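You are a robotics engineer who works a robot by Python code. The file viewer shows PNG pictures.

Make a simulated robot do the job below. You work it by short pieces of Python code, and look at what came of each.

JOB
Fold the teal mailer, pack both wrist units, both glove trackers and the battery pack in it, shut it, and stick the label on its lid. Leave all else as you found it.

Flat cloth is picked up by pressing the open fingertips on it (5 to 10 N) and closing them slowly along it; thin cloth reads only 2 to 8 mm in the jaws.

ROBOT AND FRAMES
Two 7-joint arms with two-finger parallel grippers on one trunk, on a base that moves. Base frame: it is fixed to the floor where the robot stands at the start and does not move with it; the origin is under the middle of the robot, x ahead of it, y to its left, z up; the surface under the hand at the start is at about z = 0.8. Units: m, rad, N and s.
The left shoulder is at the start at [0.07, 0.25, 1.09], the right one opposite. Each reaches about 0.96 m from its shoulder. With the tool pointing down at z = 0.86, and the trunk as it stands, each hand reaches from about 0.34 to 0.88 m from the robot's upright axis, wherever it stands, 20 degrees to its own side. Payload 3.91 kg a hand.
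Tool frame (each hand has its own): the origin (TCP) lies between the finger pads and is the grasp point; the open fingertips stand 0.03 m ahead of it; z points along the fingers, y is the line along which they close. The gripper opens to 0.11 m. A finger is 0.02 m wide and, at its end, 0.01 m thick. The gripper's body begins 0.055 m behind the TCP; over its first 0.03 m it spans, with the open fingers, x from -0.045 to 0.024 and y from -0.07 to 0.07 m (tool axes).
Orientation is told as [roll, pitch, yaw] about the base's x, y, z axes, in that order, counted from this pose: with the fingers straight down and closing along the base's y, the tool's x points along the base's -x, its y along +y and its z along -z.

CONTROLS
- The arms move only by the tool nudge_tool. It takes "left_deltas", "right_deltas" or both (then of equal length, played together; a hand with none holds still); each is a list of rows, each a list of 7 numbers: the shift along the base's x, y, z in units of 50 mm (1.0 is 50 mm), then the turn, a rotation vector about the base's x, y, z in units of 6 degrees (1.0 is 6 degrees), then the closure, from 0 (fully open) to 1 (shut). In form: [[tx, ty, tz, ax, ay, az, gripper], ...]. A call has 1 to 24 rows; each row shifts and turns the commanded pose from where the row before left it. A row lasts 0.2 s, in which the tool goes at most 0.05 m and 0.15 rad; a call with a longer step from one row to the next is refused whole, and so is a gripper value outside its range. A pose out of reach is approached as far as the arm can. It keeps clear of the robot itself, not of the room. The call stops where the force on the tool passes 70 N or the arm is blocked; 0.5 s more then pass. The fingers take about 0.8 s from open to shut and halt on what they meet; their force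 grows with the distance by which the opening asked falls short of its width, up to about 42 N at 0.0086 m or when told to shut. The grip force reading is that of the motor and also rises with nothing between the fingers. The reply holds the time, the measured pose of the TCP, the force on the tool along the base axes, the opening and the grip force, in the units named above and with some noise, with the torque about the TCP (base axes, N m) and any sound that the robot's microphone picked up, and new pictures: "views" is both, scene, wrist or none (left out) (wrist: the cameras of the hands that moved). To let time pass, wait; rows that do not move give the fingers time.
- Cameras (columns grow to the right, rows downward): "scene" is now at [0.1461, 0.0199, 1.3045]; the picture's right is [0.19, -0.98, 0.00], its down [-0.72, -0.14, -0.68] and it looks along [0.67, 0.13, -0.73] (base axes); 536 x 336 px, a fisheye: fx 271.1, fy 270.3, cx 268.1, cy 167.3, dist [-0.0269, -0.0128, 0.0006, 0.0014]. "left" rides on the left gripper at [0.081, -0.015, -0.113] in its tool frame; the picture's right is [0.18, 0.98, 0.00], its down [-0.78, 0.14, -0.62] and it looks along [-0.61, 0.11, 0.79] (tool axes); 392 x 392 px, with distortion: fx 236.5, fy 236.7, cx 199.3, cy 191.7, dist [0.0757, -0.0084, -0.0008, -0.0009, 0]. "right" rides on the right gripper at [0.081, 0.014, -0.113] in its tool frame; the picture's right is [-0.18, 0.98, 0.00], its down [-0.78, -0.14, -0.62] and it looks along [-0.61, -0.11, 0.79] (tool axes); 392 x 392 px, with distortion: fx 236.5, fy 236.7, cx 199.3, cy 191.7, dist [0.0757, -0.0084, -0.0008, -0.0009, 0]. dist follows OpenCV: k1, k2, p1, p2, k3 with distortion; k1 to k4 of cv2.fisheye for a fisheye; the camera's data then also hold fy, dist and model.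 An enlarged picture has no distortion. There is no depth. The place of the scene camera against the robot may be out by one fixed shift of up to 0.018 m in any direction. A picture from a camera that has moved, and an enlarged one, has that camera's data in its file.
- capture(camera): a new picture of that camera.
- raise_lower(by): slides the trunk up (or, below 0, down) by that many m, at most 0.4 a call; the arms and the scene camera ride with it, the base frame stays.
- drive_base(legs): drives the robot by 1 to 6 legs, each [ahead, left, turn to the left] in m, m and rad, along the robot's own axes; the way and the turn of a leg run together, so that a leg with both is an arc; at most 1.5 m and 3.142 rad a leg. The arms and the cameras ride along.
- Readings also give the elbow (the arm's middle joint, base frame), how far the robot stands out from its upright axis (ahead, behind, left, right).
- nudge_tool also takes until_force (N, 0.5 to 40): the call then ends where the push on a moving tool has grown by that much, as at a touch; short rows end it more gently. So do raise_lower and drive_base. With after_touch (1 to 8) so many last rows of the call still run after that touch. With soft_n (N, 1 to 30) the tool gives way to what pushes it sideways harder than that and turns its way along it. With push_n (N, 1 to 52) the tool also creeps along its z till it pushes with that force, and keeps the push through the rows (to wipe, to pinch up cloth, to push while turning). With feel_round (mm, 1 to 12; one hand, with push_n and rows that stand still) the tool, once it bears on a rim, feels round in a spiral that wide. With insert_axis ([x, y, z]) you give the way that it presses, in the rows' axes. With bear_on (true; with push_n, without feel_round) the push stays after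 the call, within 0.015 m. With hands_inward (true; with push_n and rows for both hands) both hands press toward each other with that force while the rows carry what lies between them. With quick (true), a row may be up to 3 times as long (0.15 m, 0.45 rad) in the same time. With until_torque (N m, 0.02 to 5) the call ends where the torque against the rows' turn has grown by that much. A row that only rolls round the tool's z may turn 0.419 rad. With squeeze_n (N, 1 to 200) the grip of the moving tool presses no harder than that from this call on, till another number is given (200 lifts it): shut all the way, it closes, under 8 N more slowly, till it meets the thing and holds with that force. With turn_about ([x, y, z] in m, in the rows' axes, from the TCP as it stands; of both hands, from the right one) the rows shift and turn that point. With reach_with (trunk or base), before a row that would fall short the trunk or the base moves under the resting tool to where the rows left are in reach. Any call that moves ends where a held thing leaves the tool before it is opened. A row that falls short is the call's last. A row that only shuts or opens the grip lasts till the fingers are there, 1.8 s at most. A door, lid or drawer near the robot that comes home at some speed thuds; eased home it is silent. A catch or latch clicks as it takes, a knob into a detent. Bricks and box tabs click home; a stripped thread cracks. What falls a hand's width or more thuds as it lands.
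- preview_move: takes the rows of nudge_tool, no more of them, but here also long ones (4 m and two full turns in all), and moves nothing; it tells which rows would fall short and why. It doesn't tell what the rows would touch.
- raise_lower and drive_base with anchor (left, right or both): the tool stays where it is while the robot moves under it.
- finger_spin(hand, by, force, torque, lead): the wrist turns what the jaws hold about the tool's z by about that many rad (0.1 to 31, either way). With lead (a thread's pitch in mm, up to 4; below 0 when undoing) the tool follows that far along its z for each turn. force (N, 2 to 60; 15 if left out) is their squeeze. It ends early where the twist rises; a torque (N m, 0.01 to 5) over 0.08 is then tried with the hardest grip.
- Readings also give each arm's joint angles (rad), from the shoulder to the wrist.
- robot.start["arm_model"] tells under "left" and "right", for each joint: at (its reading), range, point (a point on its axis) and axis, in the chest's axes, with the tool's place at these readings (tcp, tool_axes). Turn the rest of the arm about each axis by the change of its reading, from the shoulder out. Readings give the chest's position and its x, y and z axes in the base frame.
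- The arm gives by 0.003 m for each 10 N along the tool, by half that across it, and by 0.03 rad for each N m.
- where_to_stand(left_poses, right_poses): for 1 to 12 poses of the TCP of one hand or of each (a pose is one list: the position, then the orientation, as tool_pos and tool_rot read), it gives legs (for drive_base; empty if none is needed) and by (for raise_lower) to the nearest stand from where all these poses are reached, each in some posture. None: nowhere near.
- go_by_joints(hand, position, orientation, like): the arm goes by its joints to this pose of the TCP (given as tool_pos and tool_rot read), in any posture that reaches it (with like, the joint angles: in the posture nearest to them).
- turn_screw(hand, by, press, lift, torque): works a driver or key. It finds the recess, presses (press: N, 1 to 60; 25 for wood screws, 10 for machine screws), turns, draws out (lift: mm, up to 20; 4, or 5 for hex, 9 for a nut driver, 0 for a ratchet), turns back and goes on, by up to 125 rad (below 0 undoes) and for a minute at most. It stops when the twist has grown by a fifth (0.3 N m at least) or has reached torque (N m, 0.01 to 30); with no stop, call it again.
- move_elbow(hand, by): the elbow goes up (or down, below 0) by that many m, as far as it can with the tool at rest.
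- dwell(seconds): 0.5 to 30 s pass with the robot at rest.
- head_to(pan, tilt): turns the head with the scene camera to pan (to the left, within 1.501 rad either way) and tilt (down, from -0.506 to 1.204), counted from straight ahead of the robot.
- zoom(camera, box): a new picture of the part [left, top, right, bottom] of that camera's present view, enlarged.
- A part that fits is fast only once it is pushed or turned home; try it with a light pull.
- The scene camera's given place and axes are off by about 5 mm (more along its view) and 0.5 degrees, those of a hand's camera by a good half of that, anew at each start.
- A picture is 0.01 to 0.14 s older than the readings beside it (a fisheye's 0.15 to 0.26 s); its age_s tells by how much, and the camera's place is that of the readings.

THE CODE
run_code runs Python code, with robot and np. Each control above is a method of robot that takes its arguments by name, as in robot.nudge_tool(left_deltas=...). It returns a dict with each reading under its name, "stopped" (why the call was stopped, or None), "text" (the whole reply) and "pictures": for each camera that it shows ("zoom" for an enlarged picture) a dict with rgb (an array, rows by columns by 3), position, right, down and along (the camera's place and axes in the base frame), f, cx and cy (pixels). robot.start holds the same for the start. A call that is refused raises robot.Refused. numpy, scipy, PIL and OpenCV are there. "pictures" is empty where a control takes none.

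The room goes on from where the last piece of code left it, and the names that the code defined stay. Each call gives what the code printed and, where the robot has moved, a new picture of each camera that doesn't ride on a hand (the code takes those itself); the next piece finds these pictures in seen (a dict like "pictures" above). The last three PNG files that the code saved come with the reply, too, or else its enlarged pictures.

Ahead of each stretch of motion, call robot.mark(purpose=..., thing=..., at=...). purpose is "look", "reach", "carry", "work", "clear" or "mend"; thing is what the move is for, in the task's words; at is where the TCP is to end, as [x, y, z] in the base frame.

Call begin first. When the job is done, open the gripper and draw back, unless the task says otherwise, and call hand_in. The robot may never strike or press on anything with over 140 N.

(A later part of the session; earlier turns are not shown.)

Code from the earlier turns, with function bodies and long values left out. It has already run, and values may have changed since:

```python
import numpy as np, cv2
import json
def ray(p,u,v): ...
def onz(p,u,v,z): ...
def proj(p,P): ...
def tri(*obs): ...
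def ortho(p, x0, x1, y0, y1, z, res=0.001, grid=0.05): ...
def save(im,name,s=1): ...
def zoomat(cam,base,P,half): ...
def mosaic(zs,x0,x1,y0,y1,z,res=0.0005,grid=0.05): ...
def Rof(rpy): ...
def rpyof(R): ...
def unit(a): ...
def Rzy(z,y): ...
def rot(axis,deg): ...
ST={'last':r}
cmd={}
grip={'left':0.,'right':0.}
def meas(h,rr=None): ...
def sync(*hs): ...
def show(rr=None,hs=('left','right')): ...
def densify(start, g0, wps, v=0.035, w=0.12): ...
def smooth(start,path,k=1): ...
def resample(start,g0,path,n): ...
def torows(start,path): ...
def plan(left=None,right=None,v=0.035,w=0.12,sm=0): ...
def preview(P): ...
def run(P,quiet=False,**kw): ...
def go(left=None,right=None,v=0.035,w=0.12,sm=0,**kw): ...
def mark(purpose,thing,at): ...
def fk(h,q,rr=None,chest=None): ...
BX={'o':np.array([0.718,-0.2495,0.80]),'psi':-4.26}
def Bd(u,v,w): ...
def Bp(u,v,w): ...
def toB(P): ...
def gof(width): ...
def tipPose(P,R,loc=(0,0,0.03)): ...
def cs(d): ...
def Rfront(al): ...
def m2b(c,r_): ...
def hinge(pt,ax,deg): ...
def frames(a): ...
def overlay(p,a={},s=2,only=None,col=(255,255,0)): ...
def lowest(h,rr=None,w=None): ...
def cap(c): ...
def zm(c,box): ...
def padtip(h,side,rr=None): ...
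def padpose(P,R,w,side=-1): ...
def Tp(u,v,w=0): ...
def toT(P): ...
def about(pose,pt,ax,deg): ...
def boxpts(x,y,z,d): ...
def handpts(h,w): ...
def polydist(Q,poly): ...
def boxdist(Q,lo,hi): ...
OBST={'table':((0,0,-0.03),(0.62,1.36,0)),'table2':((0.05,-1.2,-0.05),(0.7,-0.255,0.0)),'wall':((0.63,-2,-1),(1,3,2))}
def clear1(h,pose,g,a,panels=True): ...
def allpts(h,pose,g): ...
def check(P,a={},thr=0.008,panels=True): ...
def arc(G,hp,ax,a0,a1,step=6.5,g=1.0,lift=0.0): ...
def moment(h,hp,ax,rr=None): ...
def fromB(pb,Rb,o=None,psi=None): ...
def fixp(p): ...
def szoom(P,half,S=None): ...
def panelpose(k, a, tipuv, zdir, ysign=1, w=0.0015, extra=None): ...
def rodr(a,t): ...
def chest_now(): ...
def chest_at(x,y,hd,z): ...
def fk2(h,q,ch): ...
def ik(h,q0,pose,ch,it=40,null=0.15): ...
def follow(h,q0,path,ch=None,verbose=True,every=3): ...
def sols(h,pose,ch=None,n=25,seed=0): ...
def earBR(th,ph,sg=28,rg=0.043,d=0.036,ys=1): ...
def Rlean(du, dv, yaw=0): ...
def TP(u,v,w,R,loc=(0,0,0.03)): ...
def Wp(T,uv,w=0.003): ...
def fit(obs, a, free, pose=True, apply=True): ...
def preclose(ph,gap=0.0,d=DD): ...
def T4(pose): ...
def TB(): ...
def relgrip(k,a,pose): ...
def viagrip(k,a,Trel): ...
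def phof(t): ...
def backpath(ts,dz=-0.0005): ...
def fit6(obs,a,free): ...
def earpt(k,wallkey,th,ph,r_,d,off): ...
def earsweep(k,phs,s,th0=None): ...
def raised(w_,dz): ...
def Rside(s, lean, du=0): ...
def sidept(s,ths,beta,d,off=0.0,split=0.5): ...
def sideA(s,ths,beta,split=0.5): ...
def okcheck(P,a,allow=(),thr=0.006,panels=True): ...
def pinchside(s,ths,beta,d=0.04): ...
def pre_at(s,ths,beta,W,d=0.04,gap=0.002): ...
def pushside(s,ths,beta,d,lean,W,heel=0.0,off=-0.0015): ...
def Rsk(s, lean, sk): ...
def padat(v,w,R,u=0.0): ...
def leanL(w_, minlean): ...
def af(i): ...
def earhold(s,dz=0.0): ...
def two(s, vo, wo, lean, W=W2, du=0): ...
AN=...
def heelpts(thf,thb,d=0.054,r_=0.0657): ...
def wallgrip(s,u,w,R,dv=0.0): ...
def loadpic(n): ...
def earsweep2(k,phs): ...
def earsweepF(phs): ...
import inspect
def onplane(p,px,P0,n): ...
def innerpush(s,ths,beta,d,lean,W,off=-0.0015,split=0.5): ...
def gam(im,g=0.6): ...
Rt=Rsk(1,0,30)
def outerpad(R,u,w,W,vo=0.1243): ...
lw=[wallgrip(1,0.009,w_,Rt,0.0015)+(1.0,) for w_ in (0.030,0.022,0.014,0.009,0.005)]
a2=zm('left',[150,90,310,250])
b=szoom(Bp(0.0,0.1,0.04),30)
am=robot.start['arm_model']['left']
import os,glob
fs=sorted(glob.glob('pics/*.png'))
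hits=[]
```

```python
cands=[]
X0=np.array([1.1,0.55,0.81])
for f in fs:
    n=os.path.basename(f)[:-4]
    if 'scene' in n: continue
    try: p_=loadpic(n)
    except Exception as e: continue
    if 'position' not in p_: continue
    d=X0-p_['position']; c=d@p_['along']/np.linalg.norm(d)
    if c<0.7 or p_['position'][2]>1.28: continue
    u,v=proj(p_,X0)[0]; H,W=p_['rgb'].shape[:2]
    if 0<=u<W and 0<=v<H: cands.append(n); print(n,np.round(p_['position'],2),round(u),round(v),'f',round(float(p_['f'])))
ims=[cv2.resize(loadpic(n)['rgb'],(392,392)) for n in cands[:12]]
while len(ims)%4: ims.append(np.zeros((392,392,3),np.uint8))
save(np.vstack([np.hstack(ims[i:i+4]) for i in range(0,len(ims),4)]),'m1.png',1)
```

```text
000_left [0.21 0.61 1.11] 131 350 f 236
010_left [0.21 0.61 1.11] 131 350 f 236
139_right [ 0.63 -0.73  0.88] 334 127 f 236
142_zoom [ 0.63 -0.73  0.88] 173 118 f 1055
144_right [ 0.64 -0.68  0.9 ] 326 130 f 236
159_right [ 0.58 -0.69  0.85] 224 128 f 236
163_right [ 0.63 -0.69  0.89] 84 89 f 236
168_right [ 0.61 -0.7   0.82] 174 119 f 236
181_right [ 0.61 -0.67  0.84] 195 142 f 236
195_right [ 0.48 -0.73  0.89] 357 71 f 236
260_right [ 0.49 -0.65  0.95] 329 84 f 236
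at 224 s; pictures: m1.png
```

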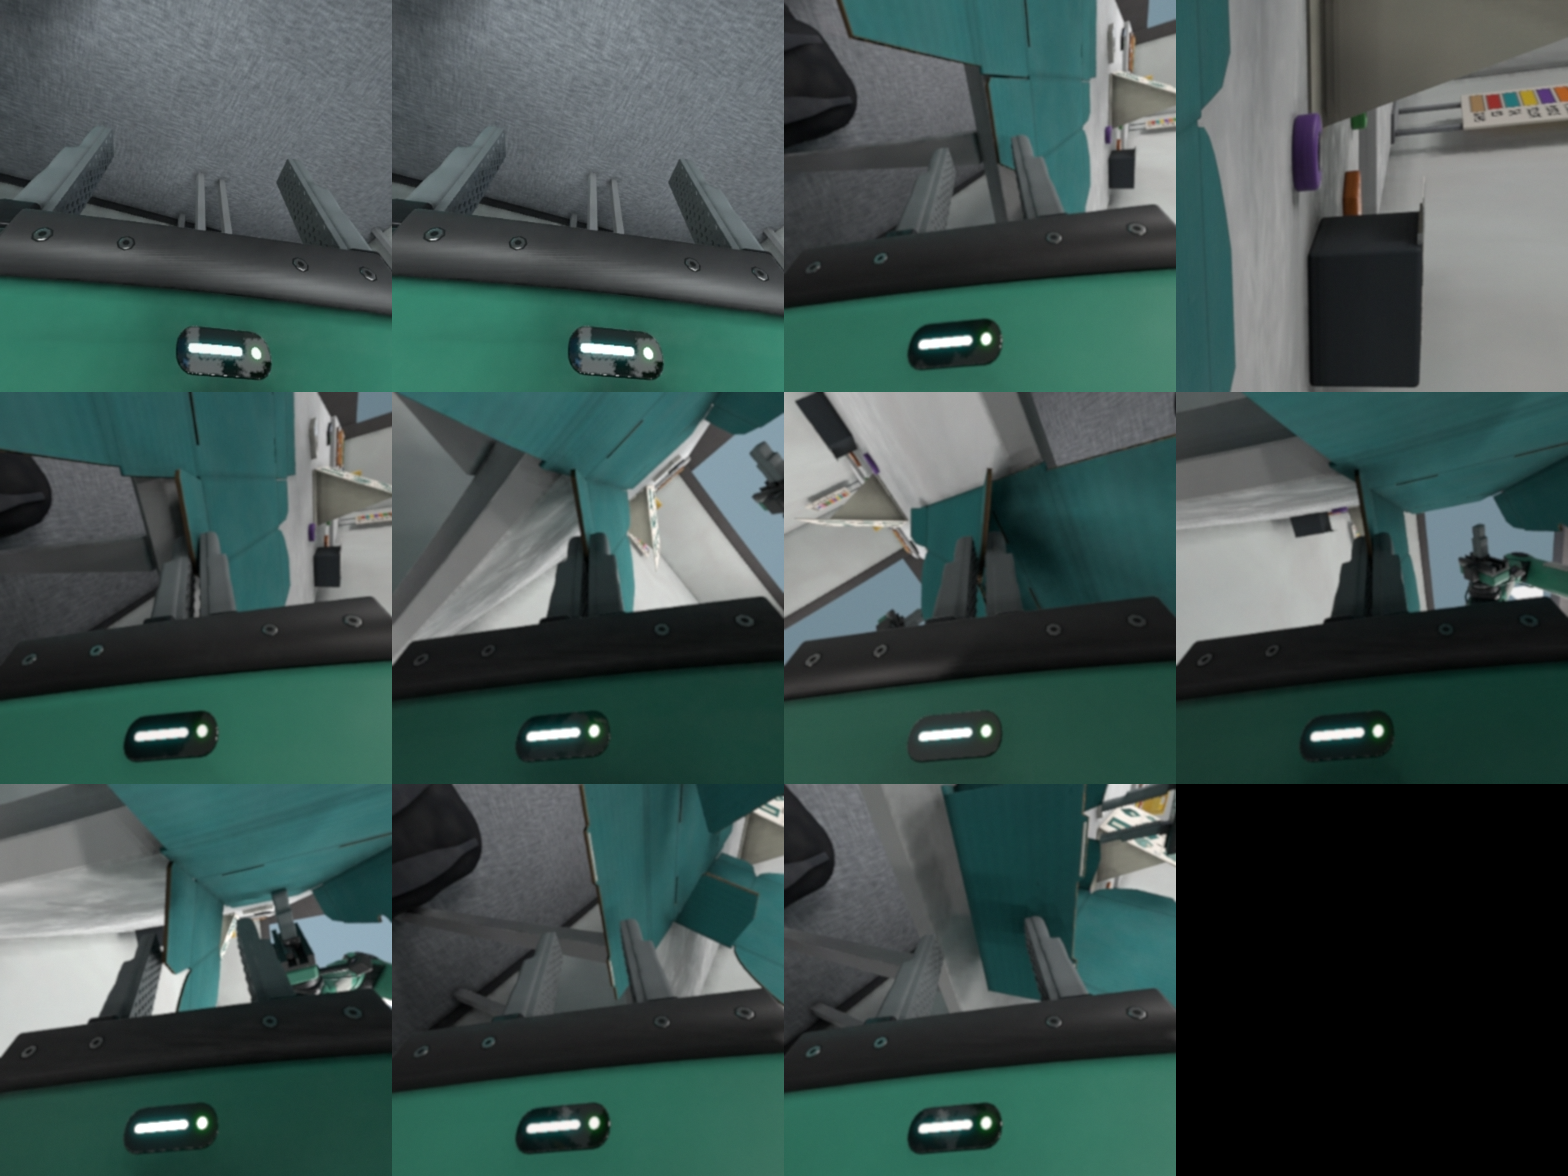

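```python
G=loadpic('142_zoom'); print(G['rgb'].shape)
save(G['rgb'][40:260,90:260],'m1.png',5)
for nm,P_ in (('purple',[0.937,0.046,0.8]),('printerFR',[1.041,0.092,0.8]),('far edge',Tp(0.5,1.36,0)),('u.5v1.1',Tp(0.5,1.1,0)),('u.5v.95',Tp(0.5,.95,0)),('u.45v1.25',Tp(0.45,1.25,0))):
    print(nm,np.round(proj(G,np.array(P_))[0],1))
S=cap('scene'); Zc=zm('scene',[15,70,125,180]); save(Zc['rgb'],'m2.png',2)
```

```text
(392, 392, 3)
purple [109.7 154.4]
printerFR [121.3 259.1]
far edge [174.1 139.2]
u.5v1.1 [159.7 186.8]
u.5v.95 [148.8 222.7]
u.45v1.25 [168.5 115.3]
at 224 s; pictures: m1.png, m2.png
```

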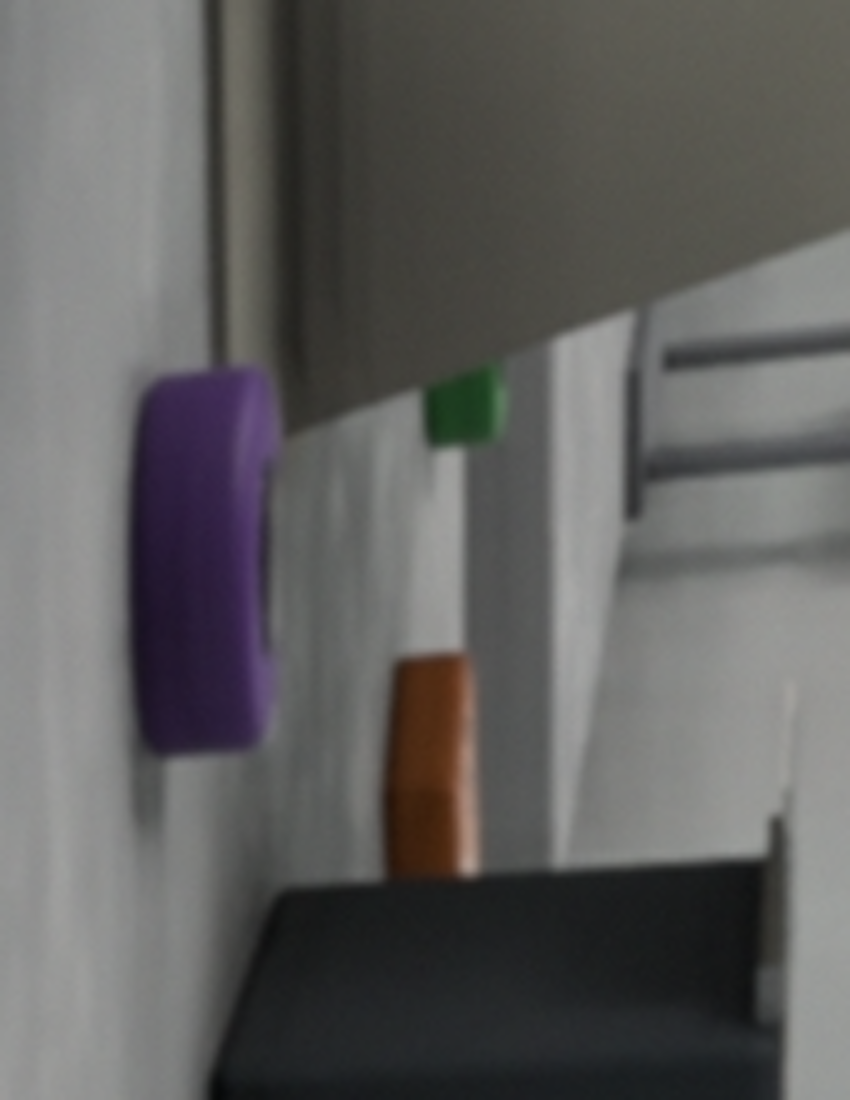

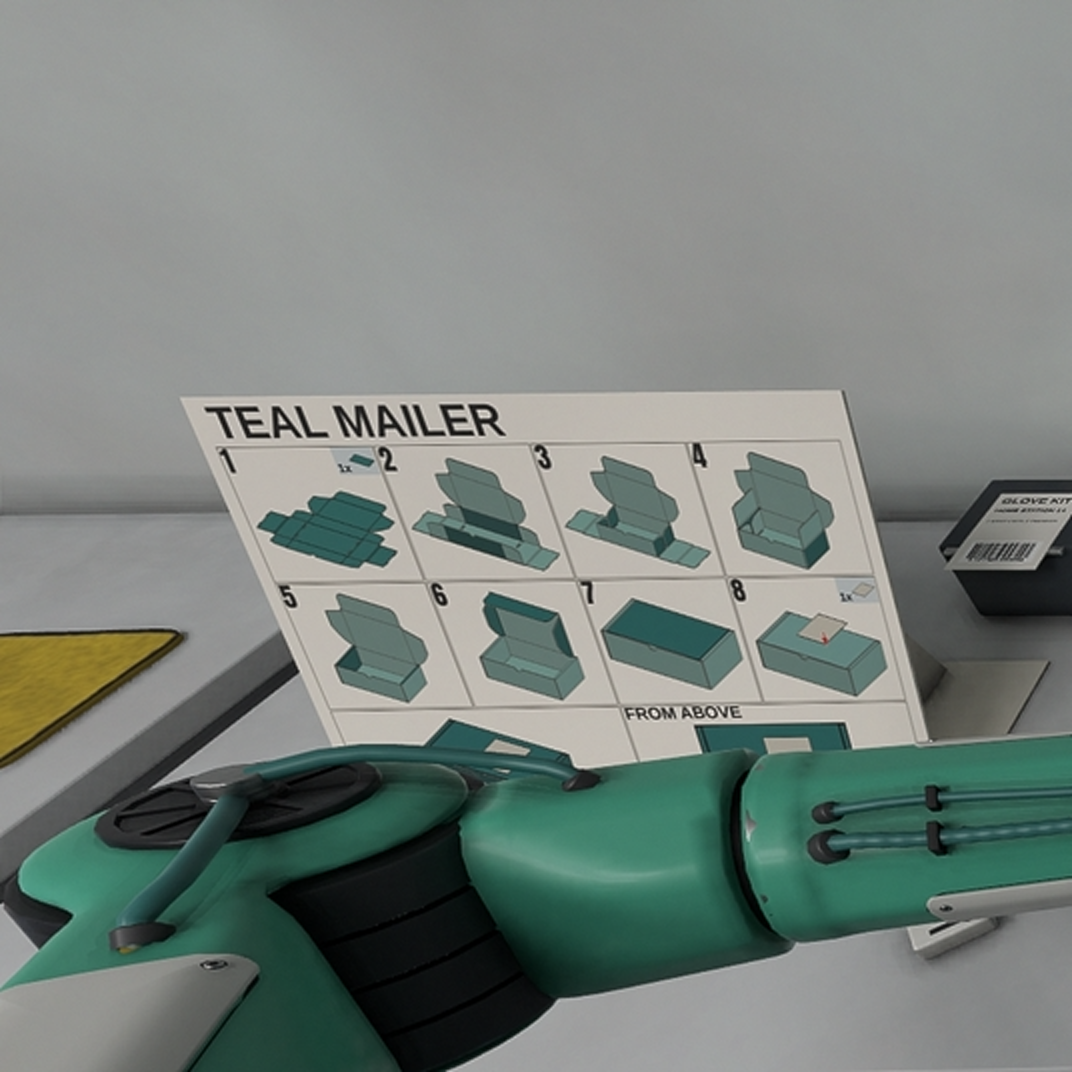

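```python
def findpics(X0,fmin=600):
    out=[]
    for f in sorted(glob.glob('pics/*.png')):
        n=os.path.basename(f)[:-4]
        try: j=json.load(open(f'pics/{n}.json'))
        except Exception: continue
        if 'position' not in j or j['f']<fmin: continue
        p_=loadpic(n); d=X0-p_['position']; c=d@p_['along']/np.linalg.norm(d)
        if c<0.7: continue
        u,v=proj(p_,X0)[0]; H,W=p_['rgb'].shape[:2]
        if 20<=u<W-20 and 20<=v<H-20: out.append((n,round(float(p_['f'])/np.linalg.norm(d)),np.round(p_['position'],2)))
    return out
print(findpics(np.array([0.735,0.155,0.81]))); print(findpics(np.array([0.77,0.68,0.81])))
```

```text
[('007_zoom', 1432, array([0.15, 0.02, 1.3 ]))]
[('009_zoom', 1095, array([0.15, 0.02, 1.3 ])), ('013_zoom', 1095, array([0.15, 0.02, 1.3 ]))]
at 224 s; pictures: none, as the robot has not moved
```

```python
U7=fixp(loadpic('007_zoom')); B9=fixp(loadpic('009_zoom'))
o1=ortho(U7,0.655,0.815,0.075,0.235,0.822,0.0003,0.02); o2=ortho(B9,0.69,0.85,0.60,0.76,0.816,0.0003,0.02)
save(np.hstack([o1,o2[:o1.shape[0]]]),'m1.png',1)
save(U7['rgb'],'a.png',2); save(B9['rgb'],'b.png',2)
```

```text
at 224 s; pictures: m1.png, a.png, b.png
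```

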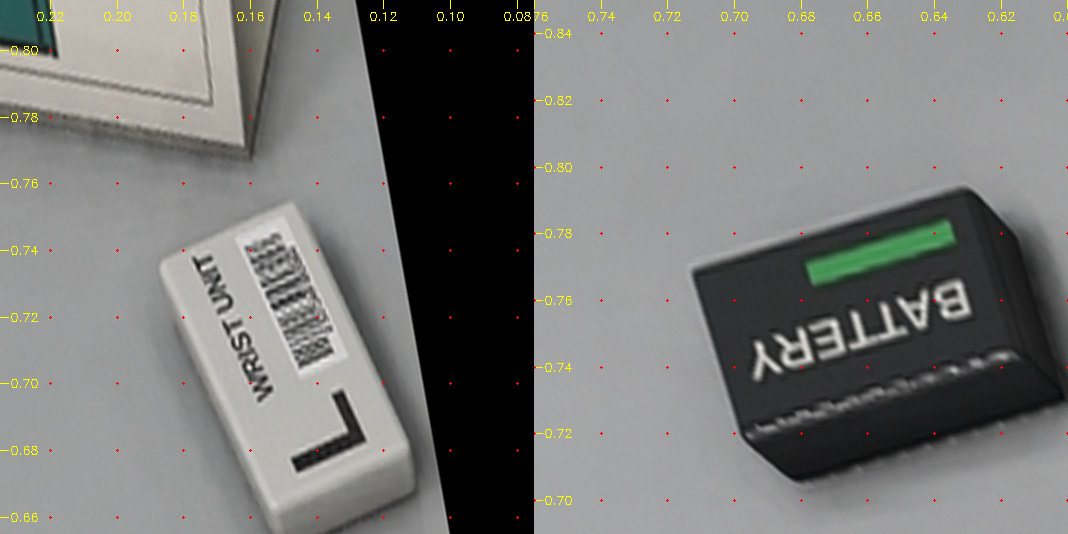

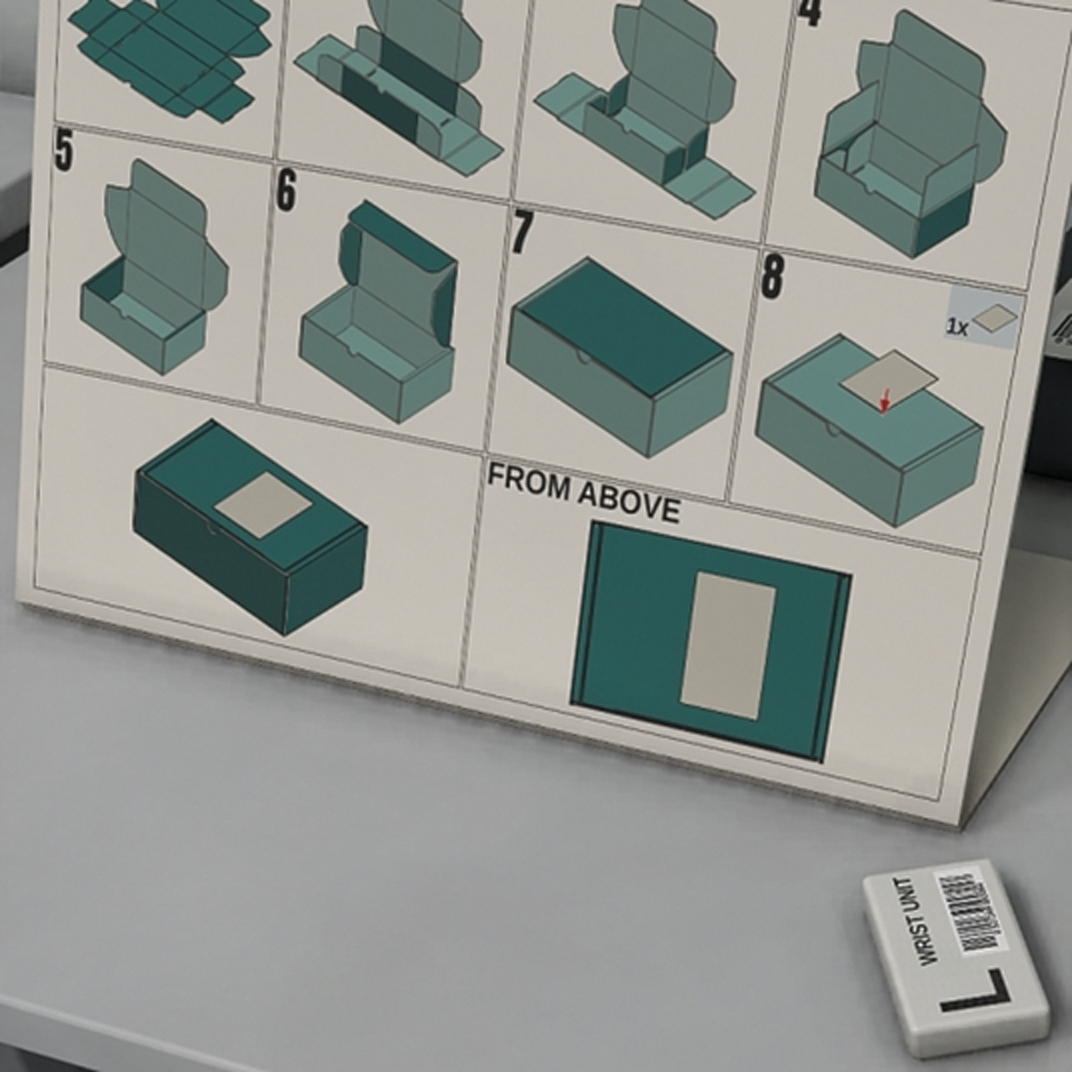

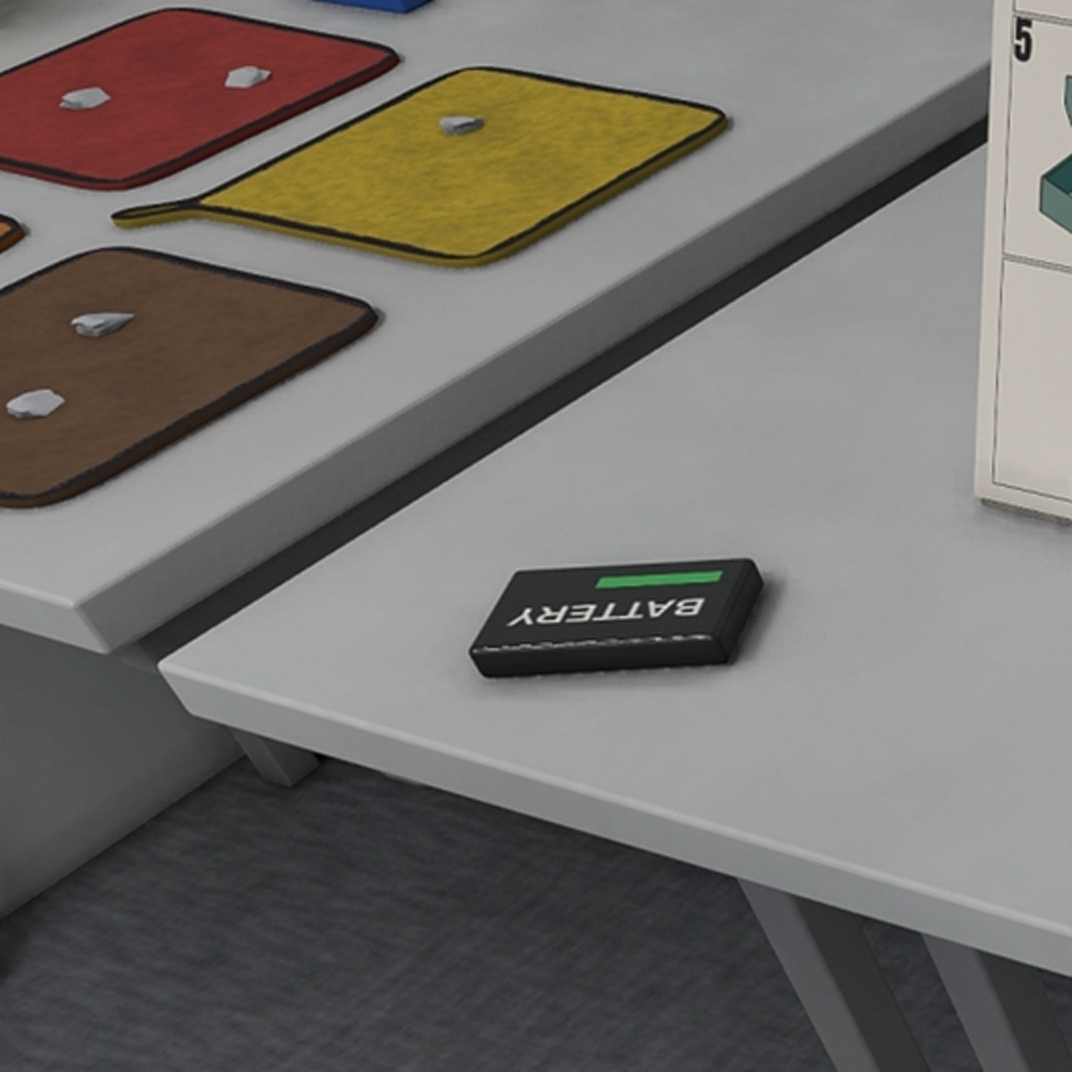

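```python
RD=np.array([[-1,0,0],[0,1,0],[0,0,-1.]])
def Rtool(yaw,lean=0,side=0): return rot([0,0,1],yaw)@rot([1,0,0],-side)@rot([0,1,0],-lean)@RD
def tipw(P,R,W=None,n=None):
    w=(tipPose(P,R),R,None if W is None else gof(W))
    return w if n is None else w+(n,)
def dirv(yaw): return np.array([np.cos(np.radians(yaw)),np.sin(np.radians(yaw)),0])
sync('left','right')
UL=np.array([0.713,0.151,0.8]); ULyaw=25.3
Rl=Rtool(ULyaw,10)
lw=[(cmd['left'][0]-[0,0,0.004],None,gof(0.032),2),
    tipw(Bp(-0.005,0.1215,0.10),Rsk(1,0,25),0.034),
    tipw(Bp(-0.005,0.20,0.12),Rtool(0,20),0.05),
    tipw(UL-0.02*dirv(ULyaw)+[0,-0.02,0.095],Rl,0.072),
    tipw(UL-0.012*dirv(ULyaw)+[0,0,0.055],Rl,0.072)]
rw=[(cmd['right'][0],None,gof(0.032),2),
    tipw(Bp(-0.012,-0.1197,0.10),Rsk(-1,0,27),0.034),
    tipw([0.45,-0.48,0.955],Rtool(-3,14),0.075)]
PL=densify(cmd['left'],grip['left'],lw,0.035,0.12); PR=densify(cmd['right'],grip['right'],rw,0.03,0.12)
PL=PL[:2]+smooth(PL[1][:2],PL[2:],1); PR=PR+[PR[-1]]*(len(PL)-len(PR))
P={'left':PL,'right':PR}; print(len(PL))
OBST['unitL']=((0.075,0.655,0),(0.175,0.72,0.02))
if okcheck(P,AN,allow=('sL','tL','iL','eFL','eBL','sR','tR','iR','eFR','eBR',('body','iL'),('body','tL'),('body','sL'),('body','eFL'),('body','iR'),('body','tR'),('body','sR'),('body','eFR'),('body','front')),thr=0.005):
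    mark('reach','wrist unit (white, L)',tipPose(UL-0.008*dirv(ULyaw)+[0,0,0.005],Rl))
    rr=run(P,squeeze_n=22,views='wrist')
    L=rr['pictures']['left']; save(L['rgb'],'l.png',2)
    S=cap('scene'); Z=szoom(Bp(0,0,0.06),75,S); save(np.hstack([gam(Z['rgb'],0.75),overlay(Z,AN,s=1,only=('base','sL','iL','sR','iR','front','back'))]),'z.png',1)
```

```text
18
left p [0.6969 0.1423 0.889 ] err mm [-0.5 -1.3  4.5] deg [-0.7 -0.3  0.3] F [-0.4, 0.3, 0.5] T [0.0, -0.01, -0.04] w 0.0724 gf 0.0 q [ 1.38  1.04 -1.59  1.57  1.32 -1.29  1.08]
right p [ 0.4445 -0.4777  0.9818] err mm [ 1.7  1.9 -2.3] deg [-1.6  0.1  0.1] F [0.7, 0.2, -0.2] T [-0.01, -0.02, -0.01] w 0.0747 gf 0.1 q [ 1.6   0.96 -1.68  2.43  1.27 -1.51  1.48]
t 229.2 stopped None ["left joints allow a turn about the tool's z of: [4.014, -1.92]", "right joints allow a turn about the tool's z of: [1.571, -4.538]"]
at 229 s; pictures: scene, l.png, z.png
```

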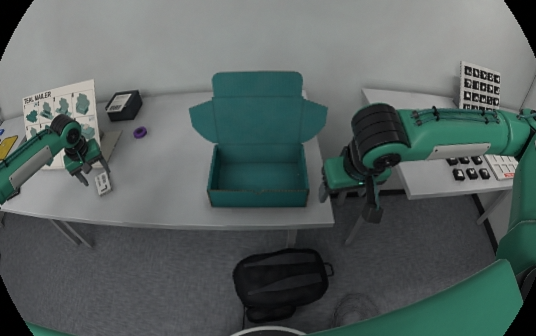

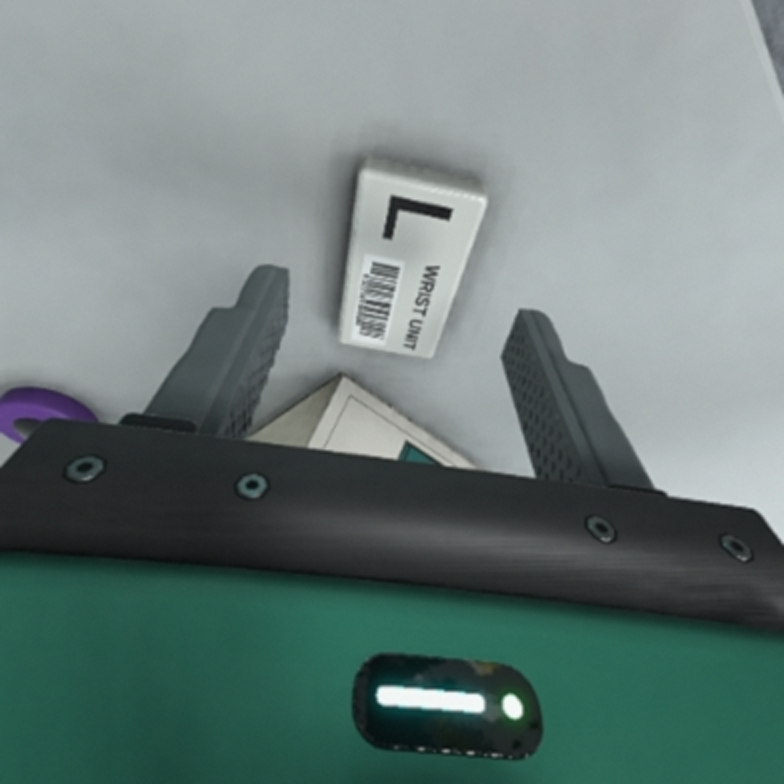

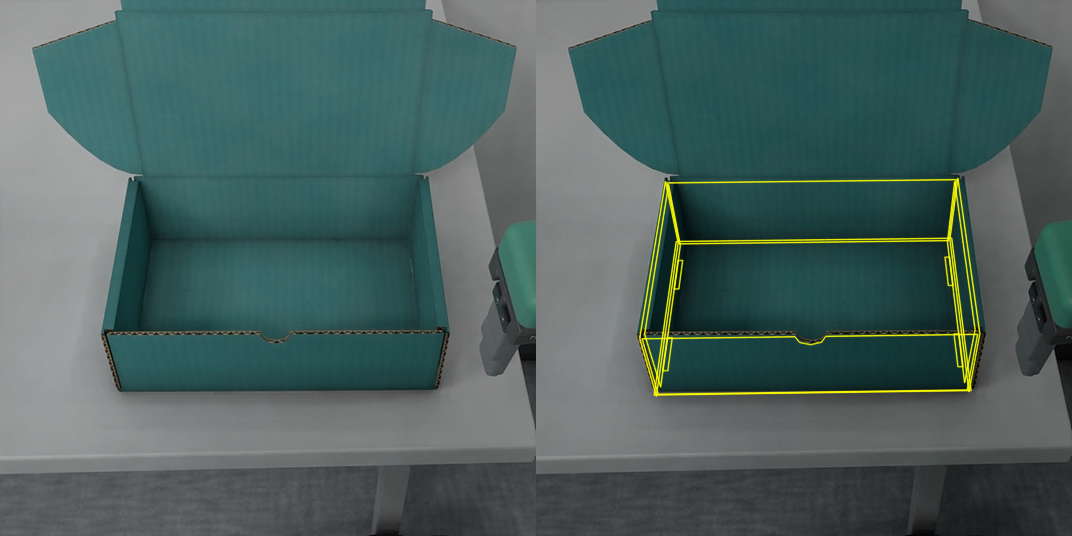

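```python
sync('left','right')
Zb=szoom(Bp(0,0,0.05),56,S); save(gam(Zb['rgb'],0.7),'z.png',2)
pts=[onz(L,x/2,y/2,0.818) for x,y in ((357,168),(487,196),(434,358),(338,342))]
print(np.round(pts,4)); c=np.mean(pts,0); d=(pts[2]+pts[3]-pts[0]-pts[1])/2; print('centre',np.round(c,4),'len',np.linalg.norm(d),'yaw',np.degrees(np.arctan2(d[1],d[0])),'w',np.linalg.norm(pts[1]-pts[0]),np.linalg.norm(pts[2]-pts[3]))
```

```text
[[0.6862 0.1127 0.818 ]
 [0.6664 0.1557 0.818 ]
 [0.7415 0.1919 0.818 ]
 [0.7617 0.1488 0.818 ]]
centre [0.714  0.1523 0.818 ] len 0.08356159727448013 yaw 25.657504721258054 w 0.047266278256207876 0.04761925663309054
at 229 s; pictures: z.png
```

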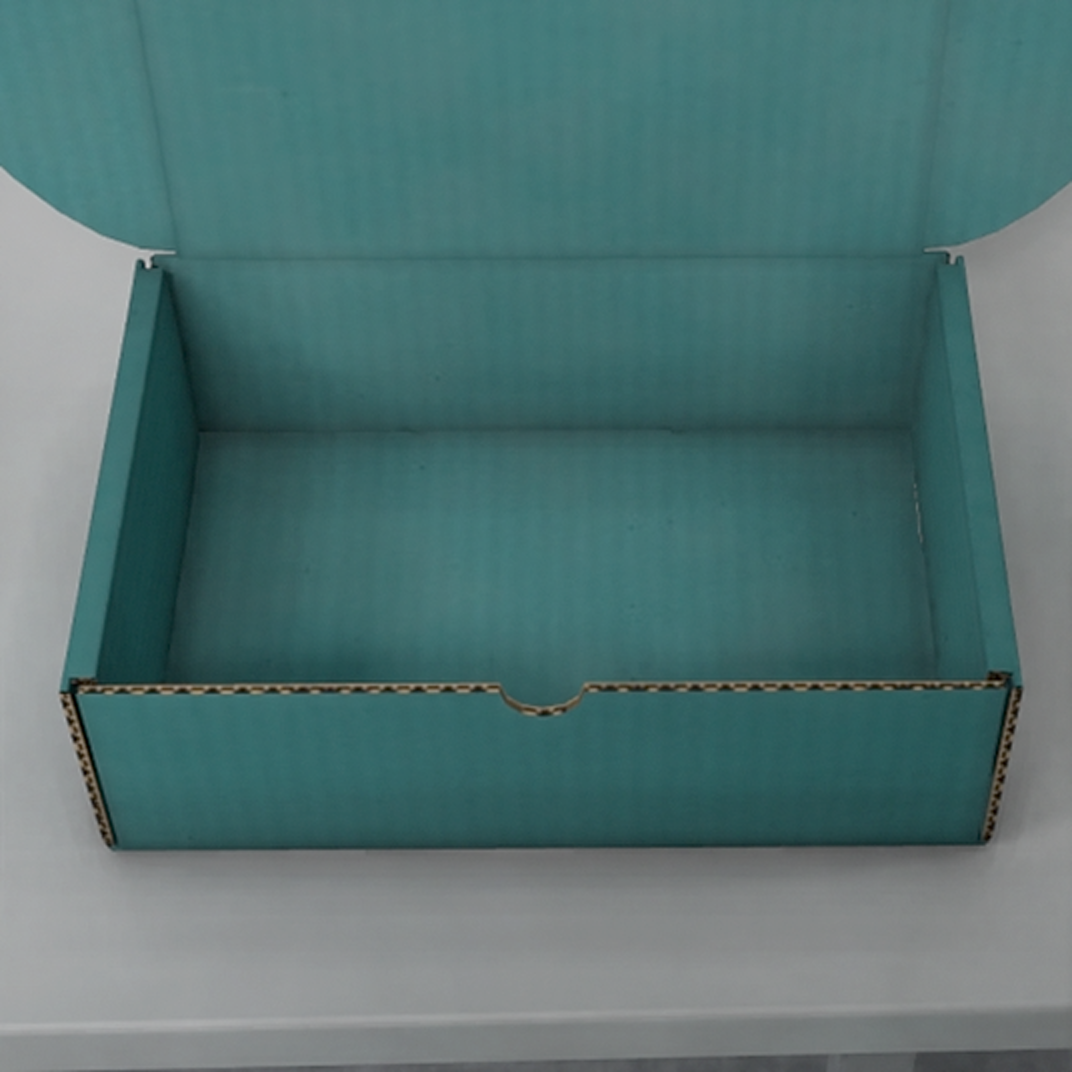

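```python
def fitbox(obs,apply=True):
    o0=BX['o'].copy(); ps0=BX['psi']
    def res(x):
        RB=rot([0,0,1],ps0+x[2]); o=o0+[x[0]/1000,x[1]/1000,0]; out=[]
        for p_,Q,px,s in obs: out+=list(proj(p_,o+RB@np.array(Q,float))[0]-((np.array(px)+0.5)/s-0.5))
        return np.array(out)
    x=np.zeros(3)
    for _ in range(6):
        r0=res(x); J=np.array([(res(x+np.eye(3)[i]*0.05)-r0)/0.05 for i in range(3)]).T; x=x-np.linalg.lstsq(J,r0,rcond=None)[0]
    print('shift',np.round(x,2),'res',np.round(res(x),1))
    if apply: BX['o']=o0+[x[0]/1000,x[1]/1000,0]; BX['psi']=float(ps0+x[2])
    print(BX)
fitbox([(Zb,(-.0798,.1235,.0757),(65,693),2),(Zb,(-.0798,-.1227,.0757),(1018,688),2),(Zb,(-.0798,.1227,.002),(111,846),2),(Zb,(-.0798,-.1227,.002),(988,841),2),(Zb,(.0798,.1235,.078),(141,261),2),(Zb,(.0798,-.1227,.078),(960,258),2),(Zb,(.0783,.1152,.003),(200,432),2),(Zb,(.0783,-.1152,.003),(912,428),2)])
UL=np.array([0.7137,0.152,0.8]); ULyaw=25.5; Rl=Rtool(ULyaw,10)
gp=UL-0.008*dirv(ULyaw)+[0,0,0.005]
P=plan(left=[tipw(gp+[0,0,0.02],Rl,0.072),tipw(gp,Rl,0.072),tipw(gp,Rl,0.0)],v=0.03)
del OBST['unitL']
if okcheck(P,AN,thr=0.002):
    rr=run(P,squeeze_n=22)
    if 0.04<rr['left_gripper_width']<0.052:
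        Rp=Rtool(BX['psi'],10); pl_=Bp(0.024,0.067,0.009)
        lw=[tipw(gp+[-0.015,-0.01,0.06],Rl),tipw([0.67,0.0,0.925],Rtool(10,10)),tipw(Bp(0.012,0.10,0.125),Rp),tipw(Bp(0.016,0.067,0.095),Rp),tipw(Bp(0.020,0.067,0.05),Rp)]
        P=plan(left=lw,v=0.04,sm=1)
        if okcheck(P,AN,thr=0.004):
            mark('carry','wrist unit (white, L)',tipPose(pl_,Rp))
            rr=run(P,views='wrist'); L=rr['pictures']['left']; save(L['rgb'],'l.png',2)
            Z=szoom(Bp(0,0.04,0.05),50); save(gam(Z['rgb'],0.75),'z.png',1)
```

```text
shift [ 1.98 -2.7  -0.53] res [ 0.8  0.7 -1.3  0.5  1.6  1.5 -1.4  1.3  0.  -1.  -0.5 -1.4  0.3 -1.1
  0.7 -0.9]
{'o': array([ 0.63249392, -0.3401385 ,  0.8       ]), 'psi': -11.226619628859249}
left p [0.701  0.1466 0.8318] err mm [-0.8  0.3 -2.7] deg [-0.1  0.2 -0.6] F [-0.3, -0.2, -0.6] T [-0.05, -0.06, -0.02] w 0.0472 gf 19.1 q [ 1.3   1.   -1.6   1.49  1.28 -1.21  1.06]
t 231.5 stopped None ["left joints allow a turn about the tool's z of: [4.014, -1.92]"]
left p [ 0.6585 -0.2756  0.8795] err mm [-1.5  1.7 -0. ] deg [-0.2  0.1 -0.4] F [0.0, -0.2, 0.2] T [0.03, 0.03, -0.03] w 0.0471 gf 19.2 q [ 1.39  0.31 -1.62  1.53  1.24 -1.37  1.11]
t 236.1 stopped None ["left joints allow a turn about the tool's z of: [4.014, -2.618]"]
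at 236 s; pictures: scene, l.png, z.png
```

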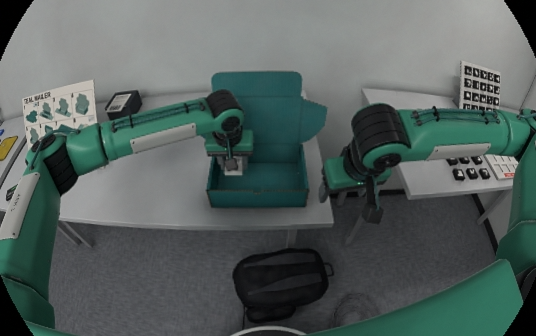

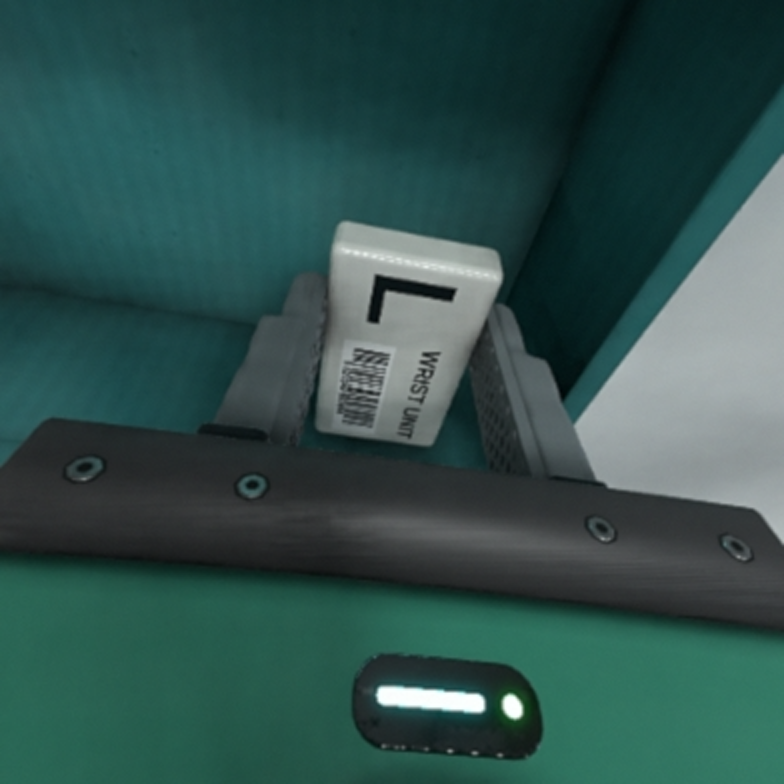

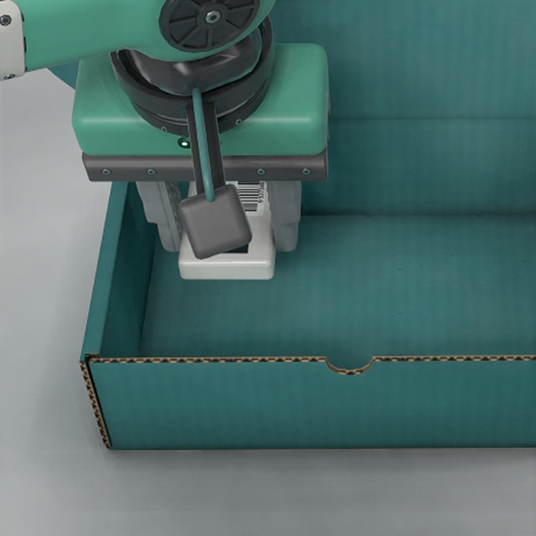

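```python
sync('left')
pl_=Bp(0.023,0.067,0.0062)
P=plan(left=[tipw(pl_+[0,0,0.012],Rp),tipw(pl_,Rp),tipw(pl_,Rp)],v=0.03)
if okcheck(P,AN,thr=0.001):
    rr=run(P)
    print('tip',np.round(toB(meas('left')[0]+meas('left')[1]@[0,0,0.03]),4))
    lw=[tipw(pl_,Rp,0.058,2),tipw(Bp(0.016,0.067,0.06),Rp,0.058),tipw(Bp(0.0,0.085,0.12),Rp,0.06),tipw([0.50,0.06,0.96],Rtool(-35,10),0.078)]
    PL=densify(cmd['left'],grip['left'],lw,0.04,0.12); PL=PL[:2]+smooth(PL[1][:2],PL[2:],1); P={'left':PL}
    if okcheck(P,AN,thr=0.001):
        mark('clear','wrist unit (white, L)',PL[-1][0])
        rr=run(P)
        S=cap('scene'); Z=szoom(Bp(0,0.0,0.05),56,S); save(gam(Z['rgb'],0.75),'z.png',1)
        Sf=fixp(S); save(np.hstack([gam(ortho(Sf,0.2,1.0,-0.8,0.9,z_,0.003,0.1),0.7) for z_ in (0.0,0.15)]),'m1.png',1)
```

```text
left p [ 0.662  -0.2794  0.8359] err mm [-1.  -1.5  0.2] deg [ 0.4 -0.2  0.1] F [0.2, -0.5, 0.2] T [-0.05, 0.06, 0.03] w 0.0471 gf 19.0 q [ 1.34  0.28 -1.67  1.47  1.2  -1.31  1.11]
t 237.0 stopped None ["left joints allow a turn about the tool's z of: [4.189, -2.618]"]
tip [0.0224 0.0656 0.0064]
left p [0.4978 0.0645 0.9884] err mm [ 2.1  1.5 -1.1] deg [ 0.3 -0.4  0. ] F [0.1, -0.2, 0.5] T [0.03, 0.0, 0.03] w 0.0779 gf 0.0 q [ 1.48  1.35 -1.52  2.27  1.46 -1.39  0.37]
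t 241.9 stopped None ["left joints allow a turn about the tool's z of: [3.316, -2.618]"]
at 242 s; pictures: scene, z.png, m1.png
```

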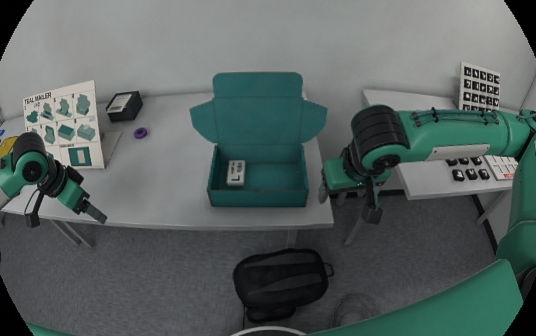

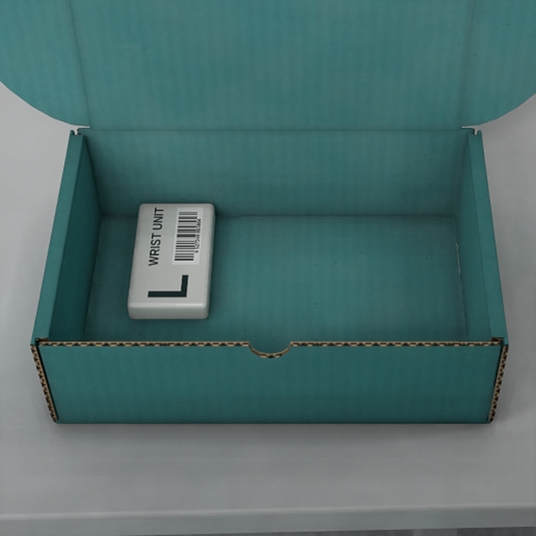

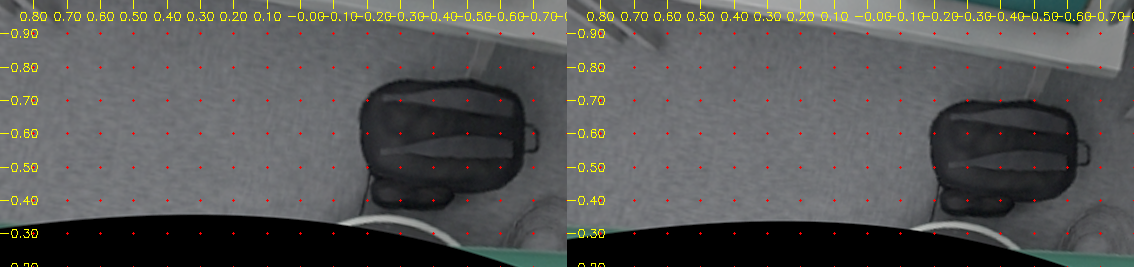

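```python
sync('left','right')
BAT=np.array([0.757,0.663,0.8]); BATyaw=-73
Zp=szoom(np.array([0.937,0.046,0.81]),14); save(ortho(Zp,0.89,0.99,-0.004,0.096,0.818,0.0003,0.02),'a.png',1)
Zs_=zm('scene',[205,265,275,335]); save(gam(Zs_['rgb']),'b.png',1)
PUR=np.array([0.937,0.046,0.8])
Rp=Rtool(BX['psi'],10)
qL=ST['last']['left_joint angles']; qR=ST['last']['right_joint angles']
for (u,v,hd,z) in [(-0.35,0.56,-20.2,1.186),(-0.33,0.56,-18,1.186),(-0.33,0.56,-18,1.13)]:
    Pw=Tp(u,v); ch=chest_at(Pw[0],Pw[1],np.radians(hd),z); print('base',np.round(Pw[:2],3),hd,z,'backpack',np.hypot(Pw[0]-0.36,Pw[1]+0.22).round(3))
    for nm,h,q0,pose in (('bat','left',qL,tipw(BAT+[0,0,0.005],Rtool(BATyaw,10))),('boxL','left',qL,tipw(Bp(0.02,0,0.006),Rp)),('boxL hi','left',qL,tipw(Bp(0.0,0,0.12),Rp)),('pur','right',qR,tipw(PUR+[0,0,0.005],Rtool(15,12))),('boxR','right',qR,tipw(Bp(-0.035,-0.045,0.006),Rtool(BX['psi'],8)))):
        q,e,pts=ik(h,q0,pose,ch,it=120); print('  ',nm,'err %.4f'%e,np.round(q,2),'elbow T',np.round(toT(pts[3]),2))
```

```text
base [0.223 0.11 ] -20.2 1.186 backpack 0.358
   bat err 0.0000 [ 1.31  1.84 -1.84  1.63  1.81 -0.99 -1.26] elbow T [-0.26  1.19  0.4 ]
   boxL err 0.0432 [ 1.22 -0.37 -1.57  0.85  1.07 -1.45  1.47] elbow T [0.07 0.57 0.26]
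   boxL hi err 0.0187 [ 1.45 -0.37 -1.57  1.02  1.28 -1.55  1.58] elbow T [0.09 0.57 0.35]
   pur err 0.0000 [ 1.33 -0.26 -1.67  0.7   1.37 -1.18  0.39] elbow T [0.06 0.36 0.29]
   boxR err 0.0000 [ 1.39  1.12 -1.8   1.99  1.22 -1.15  0.8 ] elbow T [-0.2  -0.08  0.35]
base [0.242 0.107] -18 1.186 backpack 0.347
   bat err 0.0000 [ 1.3   1.83 -1.83  1.66  1.79 -0.99 -1.25] elbow T [-0.26  1.2   0.41]
   boxL err 0.0729 [ 1.2  -0.37 -1.57  0.88  1.04 -1.47  1.49] elbow T [0.09 0.59 0.26]
   boxL hi err 0.0524 [ 1.45 -0.37 -1.57  1.04  1.28 -1.56  1.6 ] elbow T [0.11 0.59 0.34]
   pur err 0.0000 [ 1.35 -0.14 -1.7   0.9   1.35 -1.18  0.53] elbow T [0.09 0.32 0.3 ]
   boxR err 0.0000 [ 1.38  1.21 -1.82  2.07  1.19 -1.14  0.83] elbow T [-0.2  -0.08  0.35]
base [0.242 0.107] -18 1.13 backpack 0.347
   bat err 0.0000 [ 1.36  1.9  -1.73  1.71  1.76 -1.15 -1.22] elbow T [-0.28  1.19  0.35]
   boxL err 0.0614 [ 1.32 -0.37 -1.57  0.95  1.15 -1.52  1.53] elbow T [0.1  0.59 0.24]
   boxL hi err 0.0503 [ 1.58 -0.37 -1.57  1.05  1.41 -1.58  1.61] elbow T [0.11 0.59 0.34]
   pur err 0.0000 [ 1.43 -0.12 -1.67  0.97  1.39 -1.25  0.55] elbow T [0.1  0.31 0.27]
   boxR err 0.0000 [ 1.47  1.25 -1.77  2.12  1.28 -1.24  0.81] elbow T [-0.21 -0.09  0.31]
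at 242 s; pictures: a.png, b.png
```

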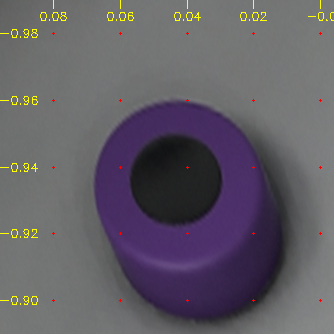

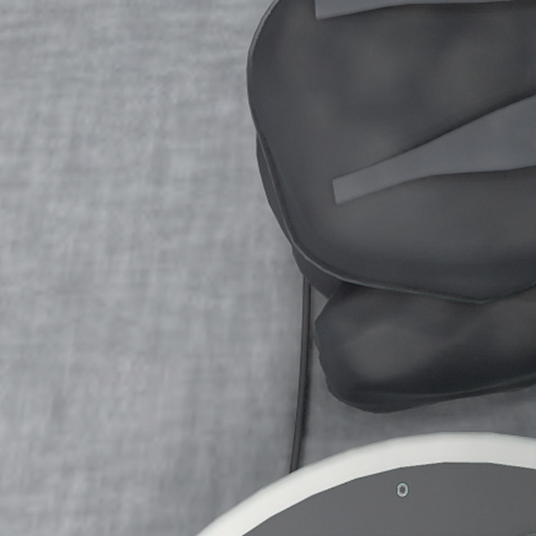

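```python
mark('look','the way to the battery and the items behind the card',cmd['left'][0])
rr=robot.head_to(pan=0.95,tilt=0.8); ST['last']=rr
S=cap('scene'); save(S['rgb'],'scene2.png',2)
Sf=fixp(S); save(gam(ortho(Sf,-0.1,1.3,-0.3,1.9,0.0,0.0025,0.1),0.7),'m1.png',1)
```

```text
at 244 s; pictures: scene, scene2.png, m1.png
```

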